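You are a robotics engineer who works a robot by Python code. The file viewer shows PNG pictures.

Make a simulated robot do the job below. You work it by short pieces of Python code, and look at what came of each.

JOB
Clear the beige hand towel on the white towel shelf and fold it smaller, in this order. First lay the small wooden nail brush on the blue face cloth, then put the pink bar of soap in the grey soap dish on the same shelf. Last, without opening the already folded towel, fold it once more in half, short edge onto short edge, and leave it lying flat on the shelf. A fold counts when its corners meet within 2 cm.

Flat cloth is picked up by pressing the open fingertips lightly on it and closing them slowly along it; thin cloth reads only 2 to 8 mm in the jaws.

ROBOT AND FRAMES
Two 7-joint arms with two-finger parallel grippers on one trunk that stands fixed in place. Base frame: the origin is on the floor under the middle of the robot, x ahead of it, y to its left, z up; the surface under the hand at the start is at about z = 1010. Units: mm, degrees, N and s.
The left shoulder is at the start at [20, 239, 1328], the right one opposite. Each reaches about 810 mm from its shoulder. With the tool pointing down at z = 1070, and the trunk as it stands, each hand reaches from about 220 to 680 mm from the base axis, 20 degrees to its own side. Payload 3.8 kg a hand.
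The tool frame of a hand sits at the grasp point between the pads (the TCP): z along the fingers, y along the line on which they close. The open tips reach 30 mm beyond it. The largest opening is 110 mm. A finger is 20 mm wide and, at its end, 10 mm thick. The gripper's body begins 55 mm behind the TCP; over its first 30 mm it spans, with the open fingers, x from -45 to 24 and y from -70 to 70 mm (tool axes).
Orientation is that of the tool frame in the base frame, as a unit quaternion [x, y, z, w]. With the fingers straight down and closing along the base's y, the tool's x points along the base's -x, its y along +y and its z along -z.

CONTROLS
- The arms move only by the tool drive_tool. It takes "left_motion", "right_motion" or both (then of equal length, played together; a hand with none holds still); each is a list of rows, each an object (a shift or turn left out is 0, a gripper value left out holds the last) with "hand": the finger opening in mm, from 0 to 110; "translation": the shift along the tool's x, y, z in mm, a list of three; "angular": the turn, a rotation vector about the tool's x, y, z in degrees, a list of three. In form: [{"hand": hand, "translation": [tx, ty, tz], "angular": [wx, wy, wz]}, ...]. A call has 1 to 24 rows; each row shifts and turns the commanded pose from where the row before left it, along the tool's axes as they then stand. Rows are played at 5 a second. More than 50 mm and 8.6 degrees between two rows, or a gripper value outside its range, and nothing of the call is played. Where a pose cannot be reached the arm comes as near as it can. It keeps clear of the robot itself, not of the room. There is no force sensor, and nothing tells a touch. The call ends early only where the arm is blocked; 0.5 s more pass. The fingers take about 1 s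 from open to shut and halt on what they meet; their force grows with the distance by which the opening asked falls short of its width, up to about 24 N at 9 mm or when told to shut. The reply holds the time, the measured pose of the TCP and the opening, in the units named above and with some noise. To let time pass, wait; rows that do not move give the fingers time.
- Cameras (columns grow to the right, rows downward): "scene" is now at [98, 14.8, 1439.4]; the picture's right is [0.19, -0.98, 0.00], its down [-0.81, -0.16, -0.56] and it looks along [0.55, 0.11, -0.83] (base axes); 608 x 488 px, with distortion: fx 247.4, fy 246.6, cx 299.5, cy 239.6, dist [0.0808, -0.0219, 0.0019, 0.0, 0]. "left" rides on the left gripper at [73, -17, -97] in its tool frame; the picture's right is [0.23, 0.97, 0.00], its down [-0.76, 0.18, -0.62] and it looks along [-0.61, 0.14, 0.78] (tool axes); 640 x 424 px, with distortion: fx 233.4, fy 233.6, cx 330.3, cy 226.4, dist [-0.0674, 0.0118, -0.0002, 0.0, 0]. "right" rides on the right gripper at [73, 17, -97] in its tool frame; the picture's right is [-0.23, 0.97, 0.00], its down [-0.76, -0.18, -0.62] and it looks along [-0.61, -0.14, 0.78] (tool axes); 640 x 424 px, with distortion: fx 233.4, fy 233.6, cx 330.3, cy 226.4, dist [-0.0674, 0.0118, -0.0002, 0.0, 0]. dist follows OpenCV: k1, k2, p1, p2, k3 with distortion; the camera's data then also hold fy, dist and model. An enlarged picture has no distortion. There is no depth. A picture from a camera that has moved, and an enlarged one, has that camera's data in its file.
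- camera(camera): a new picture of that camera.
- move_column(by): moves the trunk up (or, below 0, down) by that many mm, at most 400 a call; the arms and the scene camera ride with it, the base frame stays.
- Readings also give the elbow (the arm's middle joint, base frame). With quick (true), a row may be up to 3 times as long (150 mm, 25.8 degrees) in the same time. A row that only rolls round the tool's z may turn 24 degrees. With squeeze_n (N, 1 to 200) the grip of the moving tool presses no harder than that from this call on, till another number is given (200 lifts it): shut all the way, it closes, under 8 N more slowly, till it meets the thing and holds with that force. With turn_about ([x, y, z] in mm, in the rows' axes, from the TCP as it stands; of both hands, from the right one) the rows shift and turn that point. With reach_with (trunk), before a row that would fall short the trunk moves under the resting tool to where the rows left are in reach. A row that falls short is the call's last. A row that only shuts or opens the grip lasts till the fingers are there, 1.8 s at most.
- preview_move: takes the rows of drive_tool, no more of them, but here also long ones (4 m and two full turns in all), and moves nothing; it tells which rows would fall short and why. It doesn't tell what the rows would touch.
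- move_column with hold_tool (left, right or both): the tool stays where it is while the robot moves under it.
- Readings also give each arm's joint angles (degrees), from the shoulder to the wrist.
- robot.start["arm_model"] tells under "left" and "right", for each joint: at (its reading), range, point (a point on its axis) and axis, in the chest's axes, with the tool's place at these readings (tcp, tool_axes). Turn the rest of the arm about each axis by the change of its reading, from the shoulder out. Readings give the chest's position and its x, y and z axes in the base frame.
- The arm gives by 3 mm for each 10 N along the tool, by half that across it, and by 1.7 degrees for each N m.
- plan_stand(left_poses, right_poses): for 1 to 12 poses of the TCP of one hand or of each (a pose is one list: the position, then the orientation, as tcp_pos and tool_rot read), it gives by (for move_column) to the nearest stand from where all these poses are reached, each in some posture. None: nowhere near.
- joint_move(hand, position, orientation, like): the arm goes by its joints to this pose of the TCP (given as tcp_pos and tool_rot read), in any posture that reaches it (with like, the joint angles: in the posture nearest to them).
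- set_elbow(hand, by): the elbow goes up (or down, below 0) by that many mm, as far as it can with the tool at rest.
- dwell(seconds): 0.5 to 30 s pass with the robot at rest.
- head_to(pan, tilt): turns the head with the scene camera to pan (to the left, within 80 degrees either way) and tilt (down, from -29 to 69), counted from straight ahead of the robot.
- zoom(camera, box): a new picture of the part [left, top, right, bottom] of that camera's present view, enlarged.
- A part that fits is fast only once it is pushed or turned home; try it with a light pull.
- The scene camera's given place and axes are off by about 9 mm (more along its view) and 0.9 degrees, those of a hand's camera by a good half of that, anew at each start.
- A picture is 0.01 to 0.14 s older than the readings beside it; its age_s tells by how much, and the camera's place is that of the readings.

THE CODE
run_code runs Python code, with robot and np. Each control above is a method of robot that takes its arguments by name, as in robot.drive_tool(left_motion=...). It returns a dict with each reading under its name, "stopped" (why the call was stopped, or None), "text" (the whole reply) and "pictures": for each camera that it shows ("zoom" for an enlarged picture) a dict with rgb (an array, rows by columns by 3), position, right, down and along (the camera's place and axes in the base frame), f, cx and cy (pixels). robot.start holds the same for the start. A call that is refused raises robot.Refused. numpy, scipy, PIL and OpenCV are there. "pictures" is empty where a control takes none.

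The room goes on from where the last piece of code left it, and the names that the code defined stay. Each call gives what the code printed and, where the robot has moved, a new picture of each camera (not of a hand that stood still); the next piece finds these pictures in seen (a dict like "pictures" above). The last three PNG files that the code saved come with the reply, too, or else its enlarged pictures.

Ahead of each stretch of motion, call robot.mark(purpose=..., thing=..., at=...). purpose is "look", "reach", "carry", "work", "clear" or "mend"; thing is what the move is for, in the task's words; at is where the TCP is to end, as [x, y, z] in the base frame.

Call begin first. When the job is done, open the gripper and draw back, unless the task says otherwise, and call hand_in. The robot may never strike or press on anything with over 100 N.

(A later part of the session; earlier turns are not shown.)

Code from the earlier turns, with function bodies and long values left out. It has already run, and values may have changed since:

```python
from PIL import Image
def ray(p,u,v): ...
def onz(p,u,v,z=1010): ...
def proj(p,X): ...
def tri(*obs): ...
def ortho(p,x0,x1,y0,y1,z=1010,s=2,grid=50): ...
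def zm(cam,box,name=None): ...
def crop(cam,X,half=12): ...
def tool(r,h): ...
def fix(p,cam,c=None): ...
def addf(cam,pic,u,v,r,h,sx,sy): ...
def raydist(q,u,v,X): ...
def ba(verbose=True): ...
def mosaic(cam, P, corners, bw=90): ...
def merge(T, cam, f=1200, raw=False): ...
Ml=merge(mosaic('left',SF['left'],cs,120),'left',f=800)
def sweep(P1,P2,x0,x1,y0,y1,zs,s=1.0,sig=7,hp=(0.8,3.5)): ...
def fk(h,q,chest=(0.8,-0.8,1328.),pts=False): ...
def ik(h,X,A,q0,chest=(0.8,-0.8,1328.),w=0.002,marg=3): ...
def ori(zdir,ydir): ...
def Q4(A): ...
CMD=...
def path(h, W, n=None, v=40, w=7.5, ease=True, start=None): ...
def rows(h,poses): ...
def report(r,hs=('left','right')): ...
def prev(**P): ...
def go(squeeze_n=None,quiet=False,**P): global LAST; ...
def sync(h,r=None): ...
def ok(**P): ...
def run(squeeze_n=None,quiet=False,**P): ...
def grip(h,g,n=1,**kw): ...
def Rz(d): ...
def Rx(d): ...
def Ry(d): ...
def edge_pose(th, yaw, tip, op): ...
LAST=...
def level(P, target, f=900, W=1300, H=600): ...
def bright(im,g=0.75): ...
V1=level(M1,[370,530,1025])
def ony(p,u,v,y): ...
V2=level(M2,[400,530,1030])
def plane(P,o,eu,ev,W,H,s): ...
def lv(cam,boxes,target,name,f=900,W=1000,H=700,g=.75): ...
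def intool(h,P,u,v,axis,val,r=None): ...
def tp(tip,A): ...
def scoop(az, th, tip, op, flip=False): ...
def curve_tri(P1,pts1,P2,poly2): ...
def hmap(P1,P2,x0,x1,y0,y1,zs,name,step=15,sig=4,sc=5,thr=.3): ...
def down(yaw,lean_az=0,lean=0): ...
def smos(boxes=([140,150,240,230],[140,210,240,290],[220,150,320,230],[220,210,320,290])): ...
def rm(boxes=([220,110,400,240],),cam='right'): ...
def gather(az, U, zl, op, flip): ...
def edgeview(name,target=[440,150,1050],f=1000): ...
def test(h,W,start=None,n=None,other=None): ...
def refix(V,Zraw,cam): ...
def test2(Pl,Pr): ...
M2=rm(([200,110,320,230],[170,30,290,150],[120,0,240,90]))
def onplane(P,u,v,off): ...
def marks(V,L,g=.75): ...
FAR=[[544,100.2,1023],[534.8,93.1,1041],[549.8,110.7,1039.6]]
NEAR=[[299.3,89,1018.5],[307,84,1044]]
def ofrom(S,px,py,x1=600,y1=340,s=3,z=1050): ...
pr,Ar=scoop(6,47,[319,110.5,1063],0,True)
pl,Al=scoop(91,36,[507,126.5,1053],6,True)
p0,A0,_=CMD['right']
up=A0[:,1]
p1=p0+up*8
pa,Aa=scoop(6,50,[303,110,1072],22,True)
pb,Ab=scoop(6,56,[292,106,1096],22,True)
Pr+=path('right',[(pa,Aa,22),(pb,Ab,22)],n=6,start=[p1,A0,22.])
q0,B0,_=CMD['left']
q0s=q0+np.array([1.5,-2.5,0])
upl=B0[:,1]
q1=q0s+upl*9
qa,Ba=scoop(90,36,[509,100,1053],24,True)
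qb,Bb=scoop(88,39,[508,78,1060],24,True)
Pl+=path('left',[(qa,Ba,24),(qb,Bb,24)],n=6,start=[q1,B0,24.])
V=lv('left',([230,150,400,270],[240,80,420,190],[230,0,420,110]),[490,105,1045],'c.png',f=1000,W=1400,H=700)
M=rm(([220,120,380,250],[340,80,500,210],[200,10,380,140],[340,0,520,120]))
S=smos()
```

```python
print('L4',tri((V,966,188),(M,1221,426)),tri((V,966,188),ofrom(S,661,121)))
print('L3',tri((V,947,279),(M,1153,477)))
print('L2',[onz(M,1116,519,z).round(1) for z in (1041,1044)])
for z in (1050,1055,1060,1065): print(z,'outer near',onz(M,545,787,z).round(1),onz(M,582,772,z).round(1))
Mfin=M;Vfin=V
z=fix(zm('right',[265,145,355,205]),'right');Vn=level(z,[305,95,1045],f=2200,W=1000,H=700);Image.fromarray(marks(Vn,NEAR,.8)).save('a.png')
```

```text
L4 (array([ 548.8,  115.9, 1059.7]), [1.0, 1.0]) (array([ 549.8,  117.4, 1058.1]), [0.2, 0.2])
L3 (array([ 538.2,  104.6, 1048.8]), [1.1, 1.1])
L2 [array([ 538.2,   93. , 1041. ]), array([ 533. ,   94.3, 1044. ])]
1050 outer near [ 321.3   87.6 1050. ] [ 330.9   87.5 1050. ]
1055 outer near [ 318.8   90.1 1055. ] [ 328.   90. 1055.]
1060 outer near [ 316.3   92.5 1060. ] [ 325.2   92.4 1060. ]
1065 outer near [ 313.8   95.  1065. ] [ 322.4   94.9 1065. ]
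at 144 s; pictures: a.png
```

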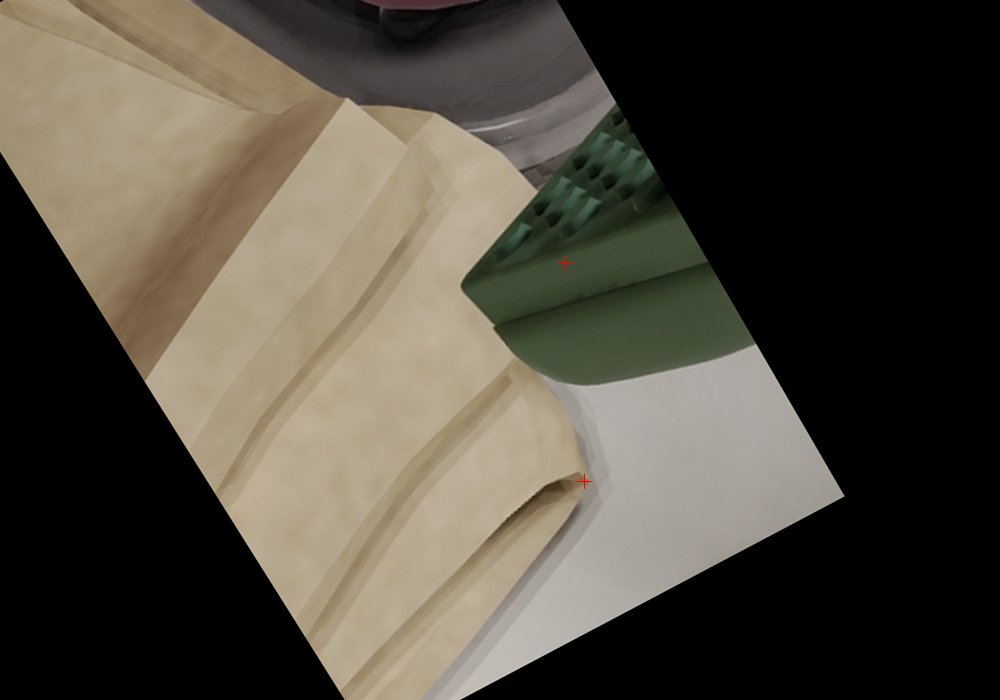

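```python
def walk(o,name,d=0):
    if isinstance(o,dict):
        if 'rgb' in o and 'position' in o: print(name,o['rgb'].shape,np.round(o['position']),np.round(o['along'],2),round(float(o['f'])));return
        if d<2:
            for k,v in o.items(): walk(v,name+'[%r]'%k,d+1)
    elif isinstance(o,(list,tuple)) and d<1 and len(o)<20:
        for i,v in enumerate(o): walk(v,name+'[%d]'%i,d+1)
for k,v in list(globals().items()):
    if not k.startswith('_'): walk(v,k)
```

```text
seen['scene'] (488, 608, 3) [  98.   15. 1435.] [ 0.6  0.1 -0.8] 247
seen['right'] (424, 640, 3) [ 235.  171. 1214.] [ 0.4 -0.6 -0.7] 233
seen['left'] (424, 640, 3) [ 430.  -22. 1135.] [ 0.6  0.7 -0.4] 233
z1['pictures']['zoom'] (486, 608, 3) [  98.   15. 1439.] [ 0.6  0.1 -0.8] 761
z2 (422, 640, 3) [ 228.  194. 1217.] [ 0.6 -0.6 -0.6] 1294
z3 (486, 608, 3) [  93.   10. 1453.] [ 0.6  0.1 -0.8] 2515
S (845, 1076, 3) [  93.   11. 1447.] [ 0.6  0.1 -0.8] 1500
z4['pictures']['zoom'] (486, 608, 3) [  98.   15. 1439.] [ 0.6  0.1 -0.8] 1235
z5['pictures']['zoom'] (422, 640, 3) [ 330.  372. 1323.] [ 0.6  0.1 -0.8] 621
Z['s_near'] (486, 608, 3) [  98.   15. 1439.] [ 0.6  0.1 -0.8] 1523
Z['s_near2'] (486, 608, 3) [  98.   15. 1439.] [ 0.6  0.1 -0.8] 1506
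Z['s_brush'] (486, 608, 3) [  98.   15. 1439.] [ 0.6  0.1 -0.8] 1509
Z['r_brush'] (422, 640, 3) [ 284.   24. 1378.] [ 0.6 -0.1 -0.8] 1068
Z['l_brush'] (422, 640, 3) [ 330.  372. 1323.] [ 0.6  0.1 -0.8] 884
Z['r_corner'] (422, 640, 3) [ 284.   24. 1378.] [ 0.6 -0.1 -0.8] 1175
Z['r1'] (422, 640, 3) [ 430.   14. 1231.] [ 0.5  0.5 -0.8] 683
Z['r2'] (422, 640, 3) [ 430.   14. 1231.] [ 0.5  0.5 -0.8] 770
d (422, 640, 3) [ 284.   24. 1378.] [ 0.6 -0.1 -0.8] 1068
f (422, 640, 3) [ 284.   24. 1378.] [ 0.6 -0.1 -0.8] 1175
Traceback (most recent call last):
  File "code112", line 9, in <module>
    if not k.startswith('_'): walk(v,k)
                              ~~~~^^^^^
  File "code112", line 5, in walk
    for k,v in o.items(): walk(v,name+'[%r]'%k,d+1)
                                      ~~~~~~^~
TypeError: not all arguments converted during string formatting
at 144 s; pictures: none, as the robot has not moved
```

```python
def walk(o,name,d=0):
    if isinstance(o,dict):
        if 'rgb' in o and 'position' in o: print(name,o['rgb'].shape[:2],np.round(o['position']),np.round(o['along'],1),round(float(o['f'])));return
        if d<2:
            for k,v in o.items(): walk(v,name+'['+repr(k)+']',d+1)
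    elif isinstance(o,(list,tuple)) and d<1 and len(o)<20:
        for i,v in enumerate(o): walk(v,name+'[%d]'%i,d+1)
for k_,v_ in list(globals().items()):
    if not k_.startswith('_') and k_ not in('seen','Z'): walk(v_,k_)
```

```text
-0.6] 1294
z3 (486, 608) [  93.   10. 1453.] [ 0.6  0.1 -0.8] 2515
S (845, 1076) [  93.   11. 1447.] [ 0.6  0.1 -0.8] 1500
z4['pictures']['zoom'] (486, 608) [  98.   15. 1439.] [ 0.6  0.1 -0.8] 1235
z5['pictures']['zoom'] (422, 640) [ 330.  372. 1323.] [ 0.6  0.1 -0.8] 621
d (422, 640) [ 284.   24. 1378.] [ 0.6 -0.1 -0.8] 1068
f (422, 640) [ 284.   24. 1378.] [ 0.6 -0.1 -0.8] 1175
C[('b_fl', 'scene')] (486, 608) [  98.   15. 1439.] [ 0.6  0.1 -0.8] 3016
C[('b_fl', 'right')] (422, 640) [ 284.   24. 1378.] [ 0.6 -0.1 -0.8] 2982
C[('b_fl', 'left')] (422, 640) [ 330.  372. 1323.] [ 0.6  0.1 -0.8] 2464
C[('b_nl', 'scene')] (486, 608) [  98.   15. 1439.] [ 0.6  0.1 -0.8] 3031
C[('b_nl', 'right')] (422, 640) [ 284.   24. 1378.] [ 0.6 -0.1 -0.8] 2604
C[('b_nr', 'scene')] (486, 608) [  98.   15. 1439.] [ 0.6  0.1 -0.8] 3113
C[('b_nr', 'right')] (422, 640) [ 284.   24. 1378.] [ 0.6 -0.1 -0.8] 2472
C[('sh_nr', 'scene')] (486, 608) [  98.   15. 1439.] [ 0.6  0.1 -0.8] 3132
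C[('sh_nr', 'right')] (422, 640) [ 284.   24. 1378.] [ 0.6 -0.1 -0.8] 2468
C[('sh_fl', 'scene')] (486, 608) [  98.   15. 1439.] [ 0.6  0.1 -0.8] 3057
C[('sh_fl', 'left')] (422, 640) [ 330.  372. 1323.] [ 0.6  0.1 -0.8] 2943
C[('sh_nl', 'scene')] (486, 608) [  98.   15. 1439.] [ 0.6  0.1 -0.8] 3144
C[('sh_nl', 'left')] (422, 640) [ 330.  372. 1323.] [ 0.6  0.1 -0.8] 2411
C[('t_nl', 'scene')] (486, 608) [  98.   15. 1439.] [ 0.6  0.1 -0.8] 3138
C[('t_nl', 'left')] (422, 640) [ 330.  372. 1323.] [ 0.6  0.1 -0.8] 2445
z (422, 640) [ 241.  166. 1210.] [ 0.4 -0.6 -0.7] 1616
FT[('left', -1)] (486, 608) [  98.   15. 1439.] [ 0.6  0.1 -0.8] 3063
FT[('left', 1)] (486, 608) [  98.   15. 1439.] [ 0.6  0.1 -0.8] 3107
FT[('right', -1)] (486, 608) [  98.   15. 1439.] [ 0.6  0.1 -0.8] 3039
FT[('right', 1)] (486, 608) [  98.   15. 1439.] [ 0.6  0.1 -0.8] 3026
FT[('left', -1, 'h')] (422, 640) [ 330.  372. 1323.] [ 0.6  0.1 -0.8] 1422
FT[('left', 1, 'h')] (422, 640) [ 330.  372. 1323.] [ 0.6  0.1 -0.8] 1444
FT[('right', -1, 'h')] (422, 640) [ 284.   24. 1378.] [ 0.6 -0.1 -0.8] 1446
FT[('right', 1, 'h')] (422, 640) [ 284.   24. 1378.] [ 0.6 -0.1 -0.8] 1416
s0['pictures']['scene'] (488, 608) [  98.   15. 1439.] [ 0.6  0.1 -0.8] 247
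s0['pictures']['right'] (424, 640) [ 284.   24. 1378.] [ 0.6 -0.1 -0.8] 233
s0['pictures']['left'] (424, 640) [ 330.  372. 1323.] [ 0.6  0.1 -0.8] 233
SF['scene'] (488, 608) [  93.   10. 1451.] [ 0.6  0.1 -0.8] 247
SF['right'] (424, 640) [ 290.   26. 1372.] [ 0.6 -0.1 -0.8] 233
SF['left'] (424, 640) [ 335.  373. 1320.] [ 0.6  0.1 -0.8] 233
Ms (688, 1085) [  93.   10. 1451.] [ 0.6  0.1 -0.8] 1200
Ml (983, 1553) [ 335.  373. 1320.] [ 0.6  0.1 -0.8] 800
V (700, 1400) [ 434.  -20. 1134.] [ 0.3  0.8 -0.5] 1000
R1 (424, 640) [ 432.   19. 1226.] [ 0.5  0.4 -0.8] 233
zz (422, 640) [ 236.  240. 1180.] [ 0.5 -0.6 -0.6] 504
R2 (424, 640) [ 437.   -9. 1151.] [ 0.5  0.7 -0.5] 233
R3raw (424, 640) [ 435.  -17. 1117.] [ 0.5  0.7 -0.5] 233
za (422, 640) [ 353. -238. 1123.] [ 0.7  0.4 -0.6] 747
zb (486, 608) [  98.   15. 1437.] [ 0.6  0.1 -0.8] 1651
T[0] (422, 640) [ 299.  602. 1137.] [ 0.7 -0.4 -0.6] 1084
T[1] (422, 640) [ 299.  602. 1137.] [ 0.7 -0.4 -0.6] 1046
T[2] (422, 640) [ 299.  602. 1137.] [ 0.7 -0.4 -0.6] 978
L1 (424, 640) [ 302.  596. 1181.] [ 0.7 -0.3 -0.6] 233
M1 (1126, 1115) [ 302.  596. 1181.] [ 0.7 -0.3 -0.6] 900
V1 (600, 1300) [ 302.  596. 1181.] [ 0.4 -0.4 -0.9] 900
L2 (424, 640) [ 304.  601. 1135.] [ 0.7 -0.4 -0.6] 233
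M2 (971, 1021) [ 226.  183. 1189.] [ 0.6 -0.5 -0.6] 900
V2 (600, 1300) [ 304.  601. 1135.] [ 0.6 -0.4 -0.7] 900
V3 (700, 1000) [ 315.  576. 1114.] [ 0.7 -0.4 -0.6] 700
V4 (700, 1000) [  93.   10. 1448.] [ 0.5  0.5 -0.7] 1200
V5 (1000, 1300) [  93.   11. 1449.] [ 0.5  0.5 -0.7] 2100
SC (488, 608) [  93.   11. 1449.] [ 0.6  0.1 -0.8] 247
LC (424, 640) [ 443.   49. 1160.] [ 0.6  0.8 -0.3] 233
Vs (700, 900) [  93.   10. 1453.] [ 0.7  0.2 -0.7] 4000
M (1044, 1417) [ 241.  166. 1210.] [ 0.4 -0.6 -0.7] 900
ML (1089, 1136) [ 315.  139. 1156.] [ 0.8  0.5 -0.4] 800
Ds (436, 546) [  93.   11. 1449.] [ 0.6  0.1 -0.8] 1500
Dl (673, 634) [ 302.   99. 1175.] [ 0.8  0.5 -0.4] 700
Ss (356, 446) [  93.   11. 1449.] [ 0.6  0.1 -0.8] 1500
Sl (372, 564) [ 302.   99. 1175.] [ 0.8  0.5 -0.4] 900
V6 (1000, 1300) [  93.   10. 1452.] [ 0.5  0.4 -0.7] 1900
T6[0] (422, 640) [ 321.  396. 1200.] [ 0.5  0.4 -0.8] 774
T6[1] (422, 640) [ 321.  396. 1200.] [ 0.5  0.4 -0.8] 791
T6[2] (422, 640) [ 321.  396. 1200.] [ 0.5  0.4 -0.8] 758
T6[3] (422, 640) [ 321.  396. 1200.] [ 0.5  0.4 -0.8] 802
L6 (862, 945) [ 325.  399. 1197.] [ 0.5  0.4 -0.8] 700
T7[0] (422, 640) [ 308.   25. 1187.] [ 0.6  0.1 -0.8] 746
T7[1] (422, 640) [ 308.   25. 1187.] [ 0.6  0.1 -0.8] 678
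T7[2] (422, 640) [ 308.   25. 1187.] [ 0.6  0.1 -0.8] 706
L7 (992, 744) [ 313.   25. 1185.] [ 0.6  0.1 -0.8] 700
Dn (486, 608) [  93.   10. 1443.] [ 0.6  0.1 -0.8] 1669
M8 (906, 1069) [ 297.  380. 1196.] [ 0.6 -0.4 -0.7] 800
V8 (800, 1200) [ 297.  380. 1196.] [ 0.4 -0.5 -0.8] 800
S8 (800, 1000) [  92.   10. 1454.] [ 0.5  0.5 -0.7] 2600
S9 (800, 1000) [  93.   10. 1453.] [ 0.5  0.5 -0.7] 2600
S10 (950, 1200) [  93.   10. 1450.] [ 0.5  0.4 -0.7] 1800
S11 (845, 1076) [  93.   10. 1450.] [ 0.6  0.1 -0.8] 1500
M9 (944, 1419) [ 229.  206. 1189.] [ 0.6 -0.4 -0.7] 700
S12 (845, 1076) [  93.   10. 1450.] [ 0.6  0.1 -0.8] 1500
V12 (950, 1200) [  93.   10. 1450.] [ 0.6  0.4 -0.7] 1800
M10 (923, 1069) [ 290.  366. 1199.] [ 0.8  0.  -0.7] 800
V10 (800, 1200) [ 290.  366. 1199.] [ 0.7 -0.2 -0.7] 800
S13 (845, 1076) [  93.   10. 1452.] [ 0.6  0.1 -0.8] 1500
V13 (950, 1200) [  93.   10. 1452.] [ 0.6  0.4 -0.7] 1800
M11 (741, 1131) [ 450.  136. 1195.] [ 0.5  0.6 -0.7] 700
S14 (845, 1076) [  92.   10. 1447.] [ 0.6  0.1 -0.8] 1500
V14 (800, 1200) [ 240.  211. 1171.] [ 0.5 -0.4 -0.8] 1100
M12 (741, 1131) [ 475.  113. 1172.] [ 0.4  0.5 -0.8] 700
S15 (845, 1076) [  93.   10. 1449.] [ 0.6  0.1 -0.8] 1500
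V15 (1000, 1200) [  93.   10. 1449.] [ 0.6  0.3 -0.7] 2200
M13 (813, 1152) [ 435.   71. 1210.] [ 0.6  0.6 -0.6] 700
Rraw (424, 640) [ 325. -253. 1228.] [ 0.7  0.4 -0.6] 233
MR (796, 1084) [ 330. -247. 1224.] [ 0.7  0.4 -0.6] 1000
VR (600, 1400) [ 330. -247. 1224.] [ 0.2  0.9 -0.4] 1900
M14 (728, 1069) [ 240.  211. 1171.] [ 0.5 -0.5 -0.7] 800
M15 (721, 683) [ 262.  223. 1148.] [ 0.5 -0.5 -0.7] 900
V16 (800, 1200) [ 262.  223. 1148.] [ 0.4 -0.5 -0.8] 1500
S16 (845, 1076) [  92.   10. 1451.] [ 0.6  0.1 -0.8] 1500
M17 (1060, 1338) [ 374.   27. 1133.] [ 0.6  0.7 -0.4] 900
V17 (700, 1300) [ 374.   27. 1133.] [ 0.4  0.8 -0.5] 750
M18 (1710, 893) [ 374.   27. 1133.] [ 0.6  0.7 -0.4] 1400
V18 (600, 1500) [ 374.   27. 1133.] [ 0.4  0.7 -0.6] 1300
V19 (700, 1500) [ 374.   27. 1133.] [ 0.4  0.8 -0.5] 1000
V20 (700, 1500) [ 310.   77. 1129.] [ 0.7  0.5 -0.5] 700
V21 (700, 1500) [ 403.   85. 1122.] [ 0.6  0.6 -0.6] 900
zr (422, 640) [ 238.  187. 1156.] [ 0.4 -0.6 -0.7] 713
zl (422, 640) [ 442.   21. 1105.] [ 0.6  0.8 -0.3] 469
ZL (422, 640) [ 433.   83. 1129.] [ 0.6  0.8 -0.3] 692
ZR (422, 640) [ 243.  235. 1178.] [ 0.5 -0.6 -0.6] 868
SN (845, 1059) [  93.   10. 1451.] [ 0.6  0.1 -0.8] 1500
RC (424, 640) [ 242.  212. 1194.] [ 0.5 -0.6 -0.6] 233
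MR2 (956, 1345) [ 230.  180. 1165.] [ 0.3 -0.6 -0.8] 900
VR2 (900, 1200) [ 230.  180. 1165.] [ 0.5 -0.4 -0.8] 1100
VS (1000, 1100) [  93.   10. 1451.] [ 0.6  0.2 -0.8] 2000
L (424, 640) [ 443.   21. 1105.] [ 0.6  0.8 -0.3] 233
Sc (488, 608) [  98.   15. 1440.] [ 0.6  0.1 -0.8] 247
Vl (600, 1400) [ 442.  -18. 1121.] [ 0.3  0.8 -0.5] 1000
Zs (486, 608) [  98.   15. 1440.] [ 0.6  0.1 -0.8] 2421
Zl (422, 640) [ 438.  -20. 1123.] [ 0.6  0.7 -0.4] 1217
Vl2 (700, 900) [ 438.  -20. 1123.] [ 0.5  0.7 -0.4] 1800
Vs_ (700, 900) [  92.   11. 1452.] [ 0.7  0.1 -0.7] 4000
Vl_ (700, 900) [ 442.  -18. 1121.] [ 0.5  0.7 -0.4] 1800
Vz (700, 1000) [ 418.   20. 1123.] [ 0.7  0.5 -0.5] 2500
Vn (700, 1000) [ 241.  166. 1210.] [ 0.3 -0.4 -0.9] 2200
Mfin (1044, 1417) [ 241.  166. 1210.] [ 0.4 -0.6 -0.7] 900
Vfin (700, 1400) [ 434.  -20. 1134.] [ 0.3  0.8 -0.5] 1000
at 144 s; pictures: none, as the robot has not moved
```

```python
Image.fromarray(bright(ortho(Ml,251,600,380,560,z=1030,s=3.5,grid=50),.7)).save('a.png')
Image.fromarray(bright(M2['rgb'] if False else V2['rgb'],.8)).save('b.png')
Image.fromarray(bright(V1['rgb'],.8)).save('c.png')
```

```text
at 144 s; pictures: a.png, b.png, c.png
```

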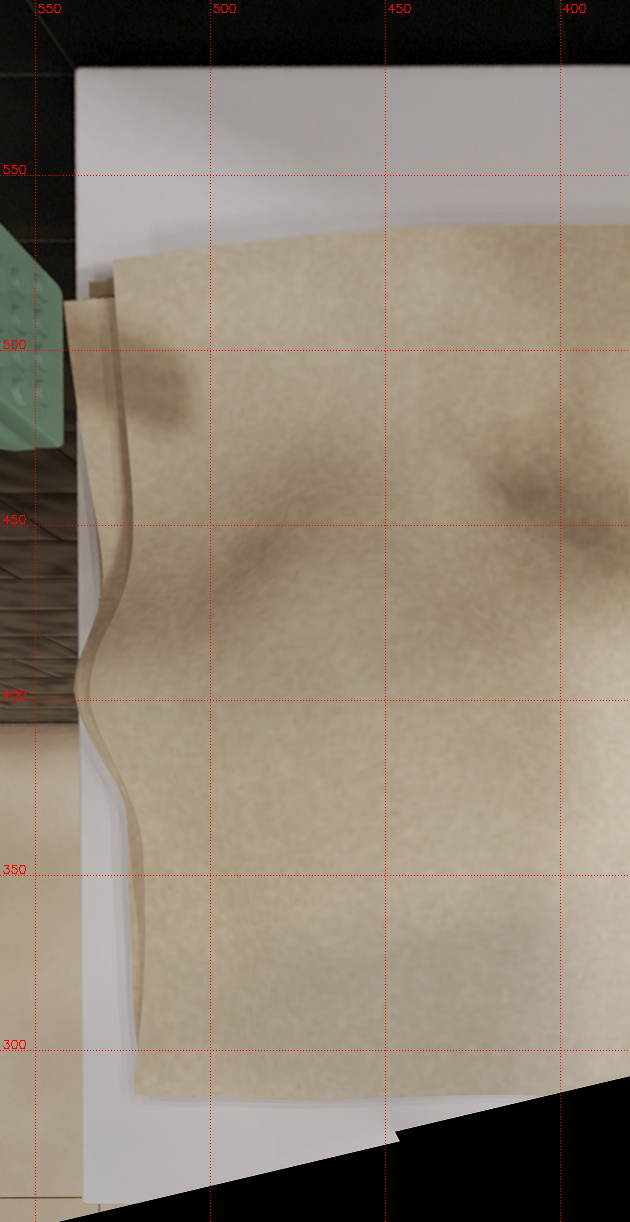

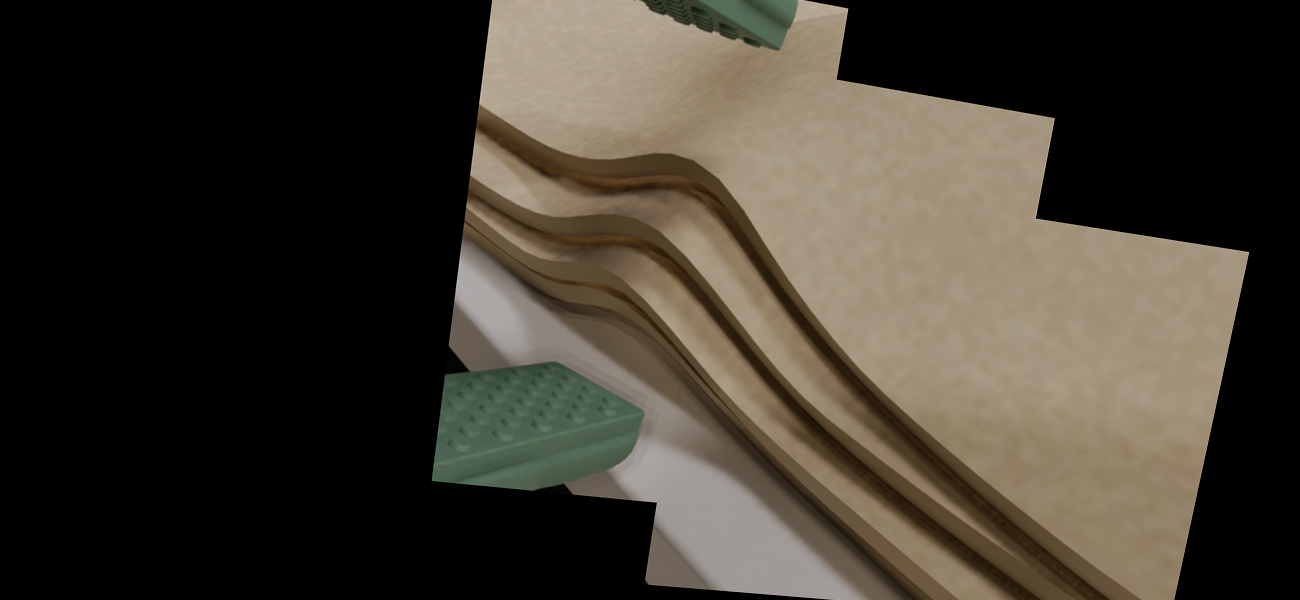

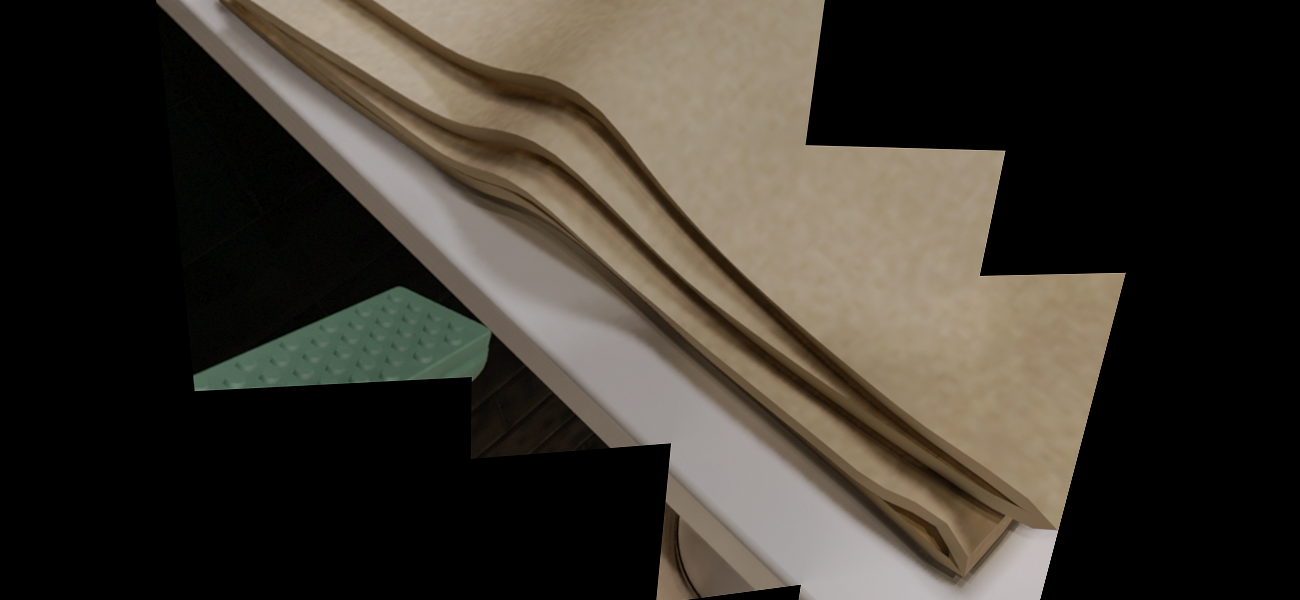

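```python
Vn0=Vn
for z in (1054,1058,1062,1066): print(z,[onz(Vn0,u,v,z).round(1).tolist() for u,v in ((435,185),(405,143),(347,97))])
print('inner',[onz(Vn0,u,v,1053).round(1).tolist() for u,v in ((435,114),(500,153))])
for th in (30,33,36):
  for az in (84,88):
    W=[scoop(az,th,t,12,True)+(12,) for t in ([521,80,1034],[522,100,1033],[531,110,1042])]
    Pl=path('left',W,n=10)
    Pr=path('right',[scoop(6,55,t,24,True)+(24,) for t in ([307,111,1070],[310,111,1054],[305,111,1060])],n=10)
    print(th,az,test2(Pl,Pr))
```

```text
1054 [[316.6, 90.5, 1054.0], [321.5, 89.0, 1054.0], [328.7, 88.8, 1054.0]]
1058 [[314.7, 92.4, 1058.0], [319.5, 91.0, 1058.0], [326.5, 90.8, 1058.0]]
1062 [[312.7, 94.3, 1062.0], [317.4, 92.9, 1062.0], [324.2, 92.8, 1062.0]]
1066 [[310.8, 96.3, 1066.0], [315.3, 94.9, 1066.0], [322.0, 94.8, 1066.0]]
inner [[322.3, 84.5, 1053.0], [315.2, 83.7, 1053.0]]
30 84 10 rows: left hand would fall short: row 3, 4, 5 (row 3: the arm would meet the other arm; short by 7.0 mm and 2.0 degrees; the last pose is in reach with the 
30 88 10 rows: left hand would fall short: row 2, 3, 4, 5 (row 2: the arm would meet the other arm; short by 5.0 mm and 1.0 degrees; the last pose is in reach with t
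33 84 10 rows: left hand would fall short: row 3, 4 (row 3: the arm would meet the other arm; short by 9.0 mm and 2.0 degrees; another posture of the arm reaches the
33 88 10 rows: left hand would fall short: row 2, 3, 4 (row 2: the arm would meet the other arm; short by 4.0 mm and 0.0 degrees; the last pose is in reach with the 
36 84 10 rows: left hand would fall short: row 3, 4 (row 3: the arm would meet the other arm; short by 6.0 mm and 1.0 degrees; another posture of the arm reaches the
36 88 10 rows: left hand would fall short: row 3, 4 (row 3: the arm would meet the other arm; short by 9.0 mm and 1.0 degrees; another posture of the arm reaches the
at 144 s; pictures: scene
```

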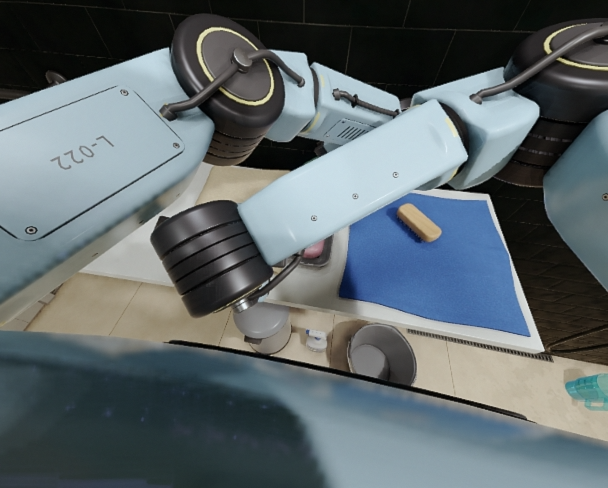

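```python
for azr,thr in ((6,47),(15,47),(15,55),(25,50)):
  Pr=path('right',[scoop(azr,thr,t,24,True)+(24,) for t in ([307,111,1070],[310,111,1054],[305,111,1060])],n=6)
  print('right',azr,thr,test2([CMD['left']]*6,Pr))
  for az,th in ((88,33),(88,37),(88,41),(80,36)):
    W=[scoop(az,th,t,12,True)+(12,) for t in ([521,84,1034],[522,100,1033],[531,110,1042])]
    Pl=[CMD['left']]*2+path('left',W,n=10)
    print('    ',az,th,test2(Pl,Pr)[:110])
```

```text
right 6 47 OK
     88 33 OK
     88 37 OK
     88 41 OK
     80 36 OK
right 15 47 OK
     88 33 OK
     88 37 OK
     88 41 OK
     80 36 OK
right 15 55 OK
     88 33 12 rows: left hand would fall short: row 7 (row 7: the arm would meet the robot's body; short by 3.0 mm and 1.
     88 37 OK
     88 41 OK
     80 36 OK
right 25 50 OK
     88 33 OK
     88 37 OK
     88 41 OK
     80 36 OK
at 144 s; pictures: scene
```

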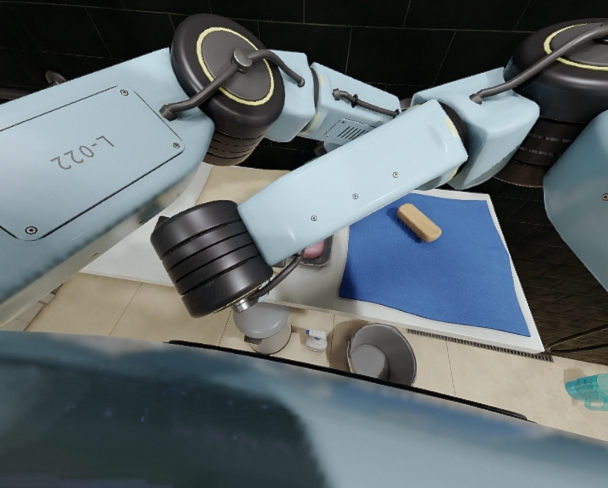

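```python
Pr=path('right',[scoop(12,54,[306,110,1067],24,True)+(24,)],n=6)
Pl=path('left',[scoop(86,35,[521,82,1036],13,True)+(13,)],n=6)
for q,g in zip(Pl,(24,21,17,13,13,13)): q[2]=float(g)
for q in Pr: q[2]=25.
assert ok(left=Pl,right=Pr)
robot.mark(purpose='mend',thing='beige hand towel',at=[float(v) for v in Pl[-1][0]])
r=run(left=Pl,right=Pr)
def tips(h):
    p,R=tool(LAST,h);A=R.as_matrix();g=LAST[h+'_grip_width'];t=p+30*A[:,2]
    return (t-g/2*A[:,1]).round(1),(t+g/2*A[:,1]).round(1)
print(tips('left'),tips('right'))
z=fix(zm('right',[265,135,375,215]),'right');Vn=level(z,[315,100,1055],f=1700,W=1000,H=750);Image.fromarray(marks(Vn,NEAR,.8)).save('a.png')
Ml_=merge([zm('left',b) for b in ([270,140,380,215],[270,80,380,155])],'left',f=1400);Vl=level(Ml_,[515,98,1040],f=1700,W=1100,H=650);Image.fromarray(marks(Vl,FAR,.8)).save('b.png')
z=fix(zm('scene',[270,160,330,210]),'scene');Vs=level(z,[525,100,1050],f=4000,W=900,H=700);Image.fromarray(bright(Vs['rgb'],.6)).save('c.png')
```

```text
left tcp [ 518.5   62.  1060.2] err [-1.   0.8  1.7] rot err 0.3 grip 13.1 q [83.2, -20.8, -127.3, 32.8, 80.4, -108.1, 47.8] elbow [309.5, 102.6, 1274.4]
right tcp [ 298.7  106.5 1092.1] err [ 0.5 -1.9 -6.2] rot err 0.6 grip 25.3 q [90.8, -7.9, -105.8, 117.7, -129.6, 92.0, 28.4] elbow [335.6, -166.8, 1325.7]
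t 145.6 stopped None chest [0.5, 0.4, 1327.2]
(array([ 519.8,   82.8, 1037.6]), array([ 520.4,   90.3, 1048.3])) (array([ 306.1,  108.2, 1060.4]), array([ 326.1,  112.3, 1075.5]))
at 146 s; pictures: scene, right, left, a.png, b.png, c.png
```

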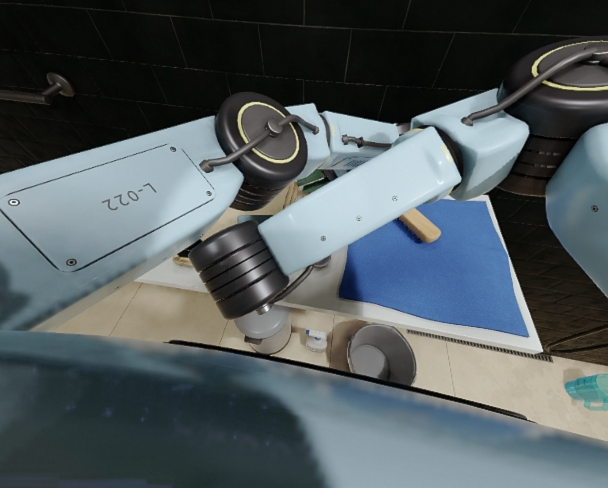

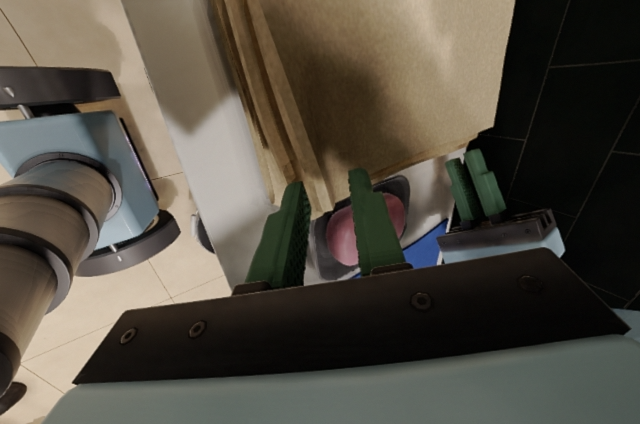

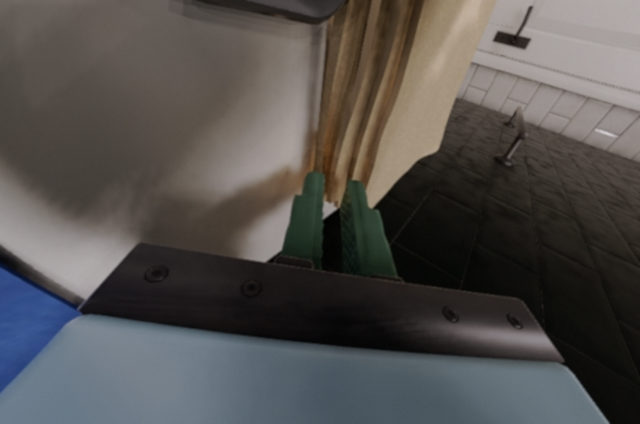

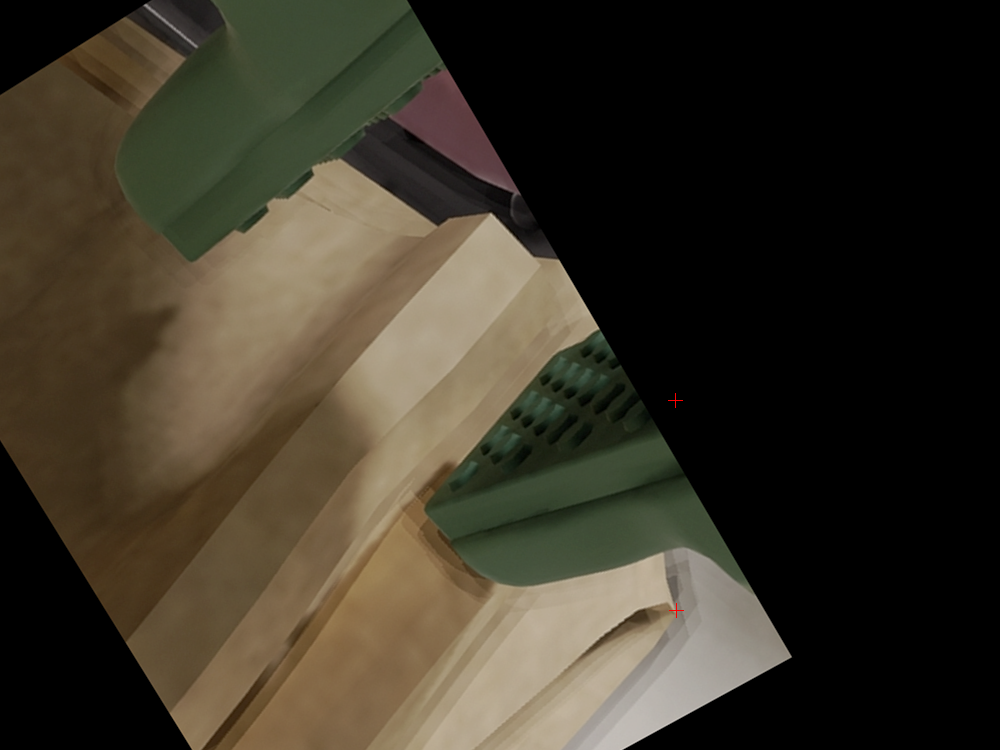

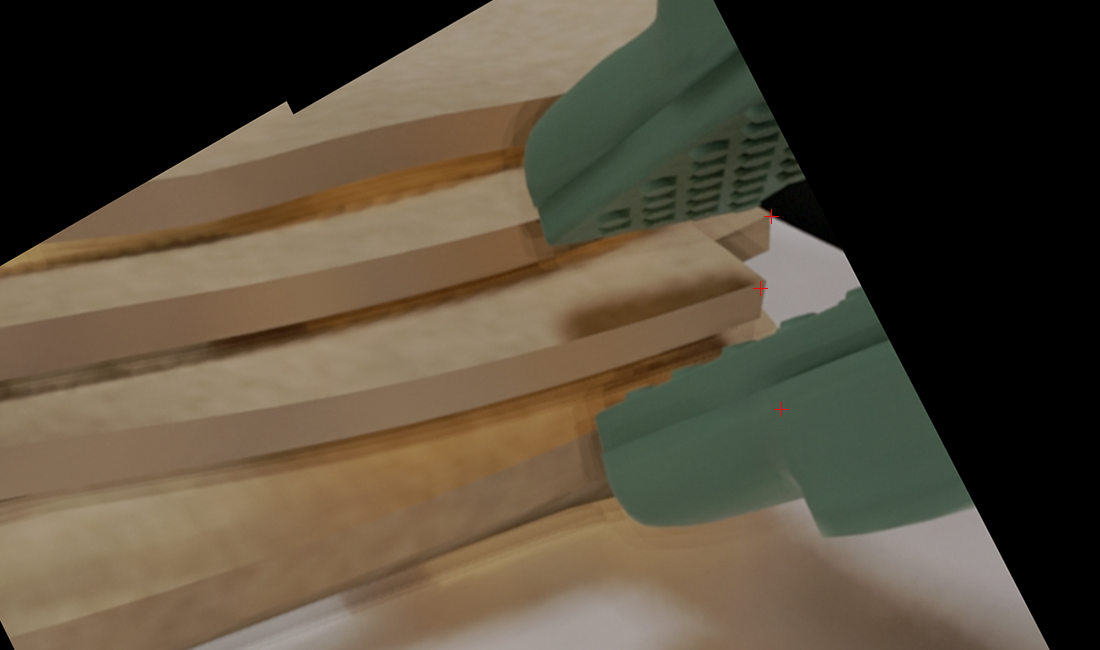

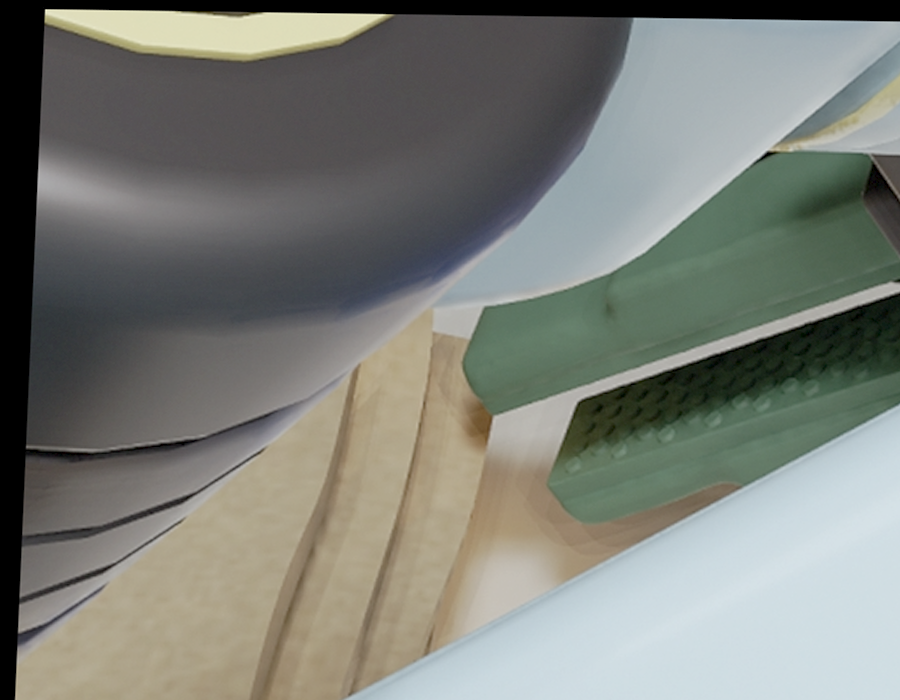

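```python
print(tri((Vn0,347,97),(Vn,491,213)),tri((Vn0,405,143),(Vn,539,265)))
print('lower corner',tri((Vn0,585,482),(Vn,674,607)))
def linetri(P,a,b,Q,pts):
    o,r1=ray(P,*a);_,r2=ray(P,*b);n=np.cross(r1,r2);out=[]
    for u,v in pts:
        o2,r=ray(Q,u,v);t=((o-o2)@n)/(r@n);out.append((o2+t*r).round(1).tolist())
    return out
print('L2 top edge',linetri(Vs,(487,440),(440,610),Vl,[(765,280),(660,316),(560,342),(400,378),(200,415)]))
print('L3 top edge',linetri(Vs,(432,335),(410,450),Vl,[(530,222),(400,250)]),linetri(Vs,(410,450),(362,650),Vl,[(400,250),(200,294)]))
print('tips check',tri((Vs,492,415),(Vl,553,247)),tri((Vs,548,484),(Vl,597,416)))
# ridge lines seen by the right camera along y
for nm,a,b,pts in (('peak',(347,97),(146,380),[(440,272),(335,385),(230,510)]),('2nd',(405,143),(190,450),[(480,335),(360,460),(260,590)]),('nose',(435,185),(215,495),[(470,395),(380,500),(280,630)])):
    print(nm,linetri(Vn0,a,b,Vn,pts))
```

```text
(array([ 318.1,   98.1, 1072.8]), [0.0, 0.0]) (array([ 315.6,   94.7, 1065.6]), [0.0, 0.0])
lower corner (array([ 298. ,   91. , 1023.1]), [0.2, 0.2])
L2 top edge [[534.8, 92.6, 1042.0], [523.2, 92.6, 1041.0], [512.7, 92.5, 1041.0], [497.3, 92.3, 1041.6], [480.2, 91.9, 1042.9]]
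L3 top edge [[515.7, 102.6, 1048.2], [502.1, 101.4, 1048.7]] [[502.2, 101.5, 1048.6], [483.9, 100.6, 1048.9]]
tips check (array([ 511.2,   90.9, 1050.8]), [0.2, 0.2]) (array([ 510.1,   82.2, 1039.4]), [0.3, 0.3])
peak [[316.9, 105.0, 1071.7], [310.8, 120.8, 1076.7], [309.8, 132.1, 1072.7]]
2nd [[313.2, 104.0, 1065.9], [302.9, 124.9, 1079.4], [305.1, 133.6, 1068.8]]
nose [[299.4, 117.5, 1083.6], [297.5, 127.4, 1083.1], [300.1, 135.4, 1071.6]]
at 146 s; pictures: none, as the robot has not moved
```

```python
eR=np.array([0.2,-1.8,-6.3]);eL=np.array([-1,0.2,3.4])
Pr=path('right',[scoop(12,54,np.array(t)-eR,25,True)+(25,) for t in ([308,108.5,1056],[310.5,109,1053])],n=4)
Pl=path('left',[scoop(86,35,np.array(t)-eL,13,True)+(13,) for t in ([521,86,1034],[521.5,92,1032.5])],n=4)
assert ok(left=Pl,right=Pr)
robot.mark(purpose='mend',thing='beige hand towel',at=[float(v) for v in Pl[-1][0]])
r=run(left=Pl,right=Pr)
print(tips('left'),tips('right'))
def look2():
    global Vn,Vl,Vs
    Mr_=merge([zm('right',b) for b in ([255,135,365,215],[300,135,410,215],[255,175,365,255])],'right',f=1300);Vn=level(Mr_,[315,100,1055],f=1700,W=1000,H=750);Image.fromarray(marks(Vn,NEAR,.8)).save('a.png')
    Ml_=merge([zm('left',b) for b in ([270,140,380,215],[270,80,380,155],[250,180,360,255],[320,150,430,225])],'left',f=1400);Vl=level(Ml_,[520,100,1040],f=1700,W=1100,H=750);Image.fromarray(marks(Vl,FAR,.8)).save('b.png')
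    z=fix(zm('scene',[265,155,325,205]),'scene');Vs=level(z,[525,100,1050],f=4000,W=900,H=700);Image.fromarray(bright(Vs['rgb'],.6)).save('c.png')
look2()
```

```text
left tcp [ 520.8   71.2 1053.2] err [-0.2  0.2  1.6] rot err 0.2 grip 13.1 q [83.2, -19.0, -127.2, 34.9, 79.9, -107.3, 48.7] elbow [312.8, 116.0, 1274.2]
right tcp [ 305.   108.6 1086.6] err [ 2.1 -0.6 -4.3] rot err 0.6 grip 25.3 q [90.2, -8.0, -106.7, 116.6, -130.4, 91.1, 28.0] elbow [333.3, -163.9, 1319.3]
t 146.7 stopped None chest [0.5, 0.3, 1327.0]
(array([ 522.2,   92. , 1030.6]), array([ 522.8,   99.5, 1041.3])) (array([ 312.4,  110.3, 1054.9]), array([ 332.4,  114.4, 1070. ]))
at 147 s; pictures: scene, right, left, a.png, b.png, c.png
```

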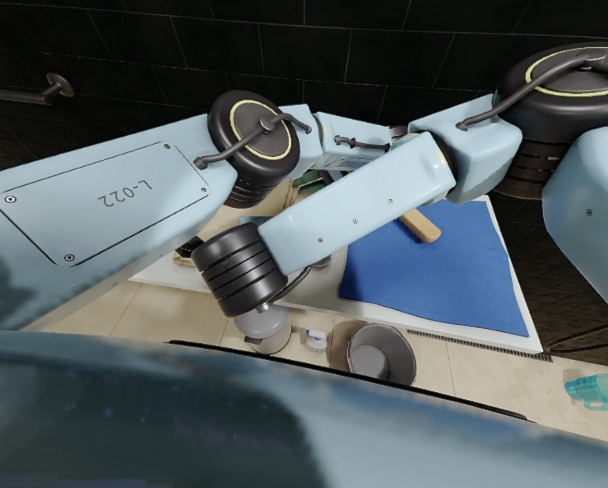

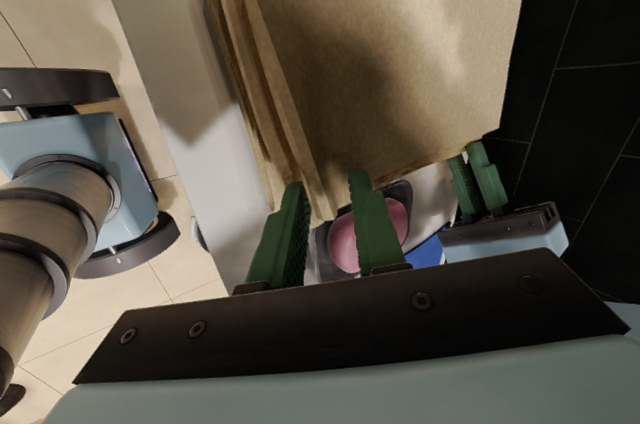

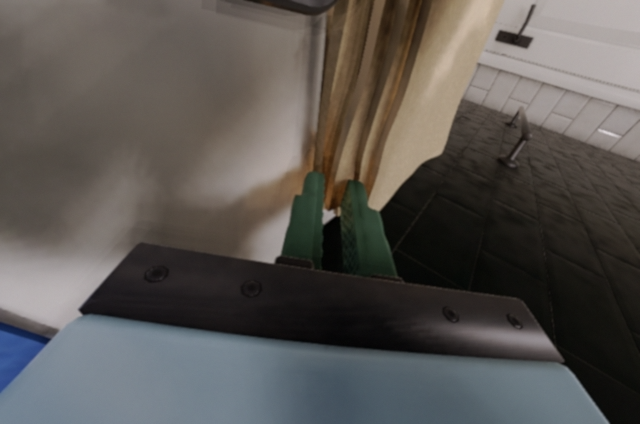

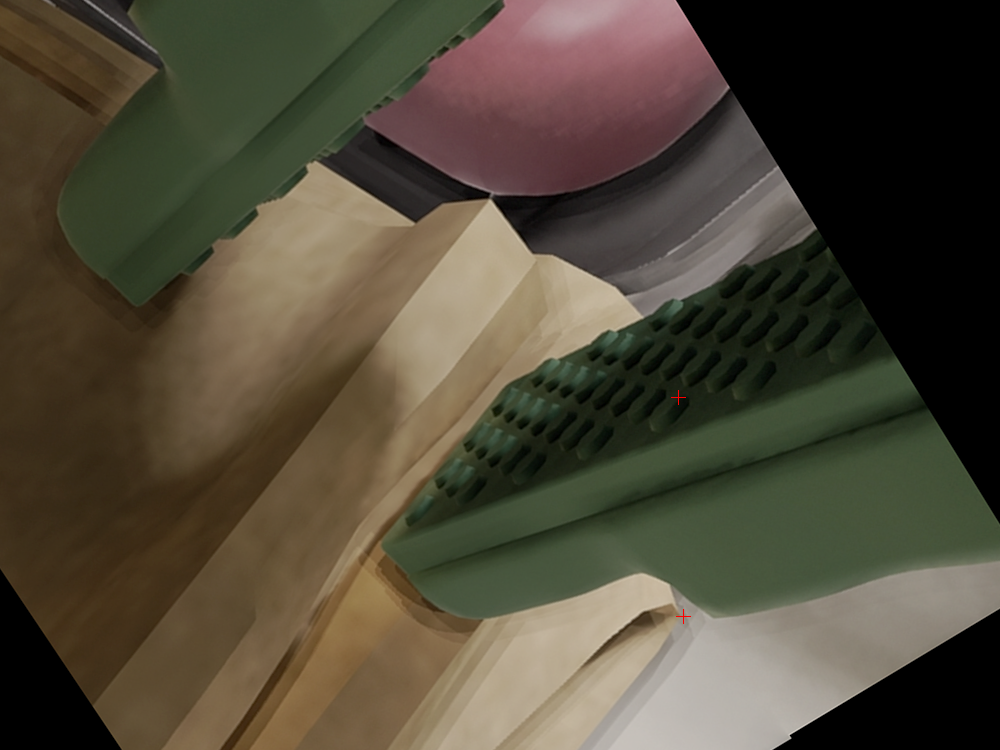

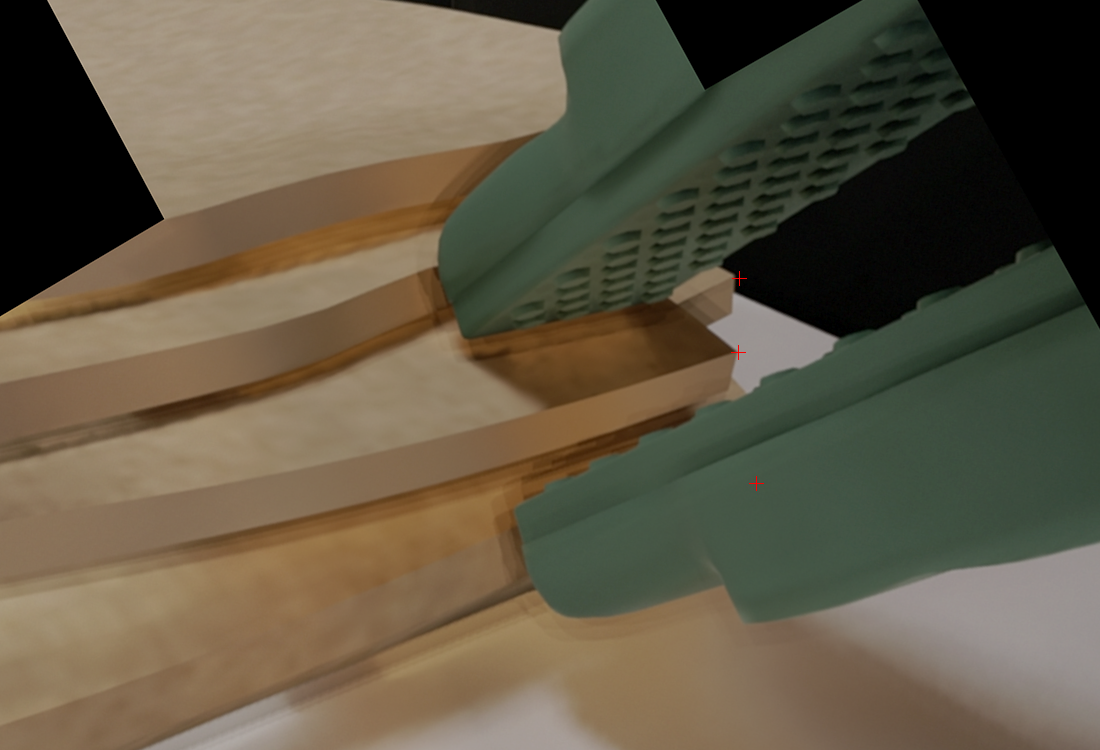

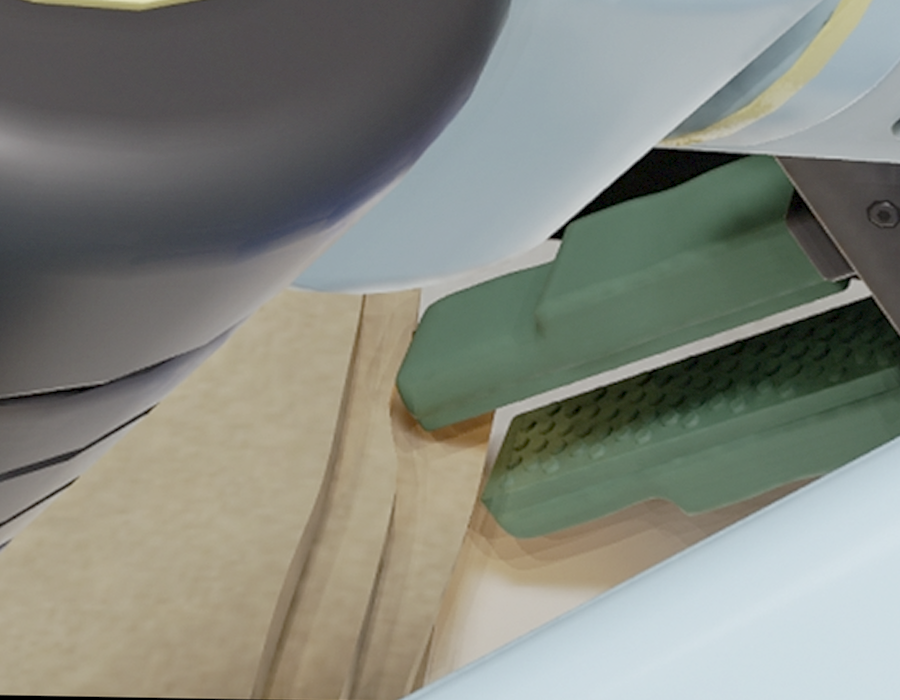

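```python
p0,A0,_=CMD['left']
Pl=[[p0+np.array([0.3,3,0.2]),A0,13.],[p0+np.array([0.5,6.5,0.5]),A0,13.],[p0+np.array([0.6,8,0.8]),A0,9.],[p0+np.array([0.6,8,1]),A0,0.],[p0+np.array([0.6,8,1]),A0,0.]]
assert ok(left=Pl)
robot.mark(purpose='mend',thing='beige hand towel',at=[float(v) for v in Pl[-1][0]])
r=run(left=Pl,squeeze_n=16)
print(tips('left'),tips('right'))
look2()
```

```text
left tcp [ 521.    79.5 1052.6] err [-0.6  0.5 -0. ] rot err 0.3 grip 2.8 q [84.2, -17.0, -126.6, 38.6, 79.9, -107.3, 50.1] elbow [316.1, 120.9, 1280.3]
t 148.9 stopped None chest [0.5, 0.4, 1327.0]
(array([ 522.6,  103.2, 1034.2]), array([ 522.7,  104.8, 1036.5])) (array([ 312.3,  110.4, 1055. ]), array([ 332.3,  114.5, 1070.1]))
at 149 s; pictures: scene, left, a.png, b.png, c.png
```

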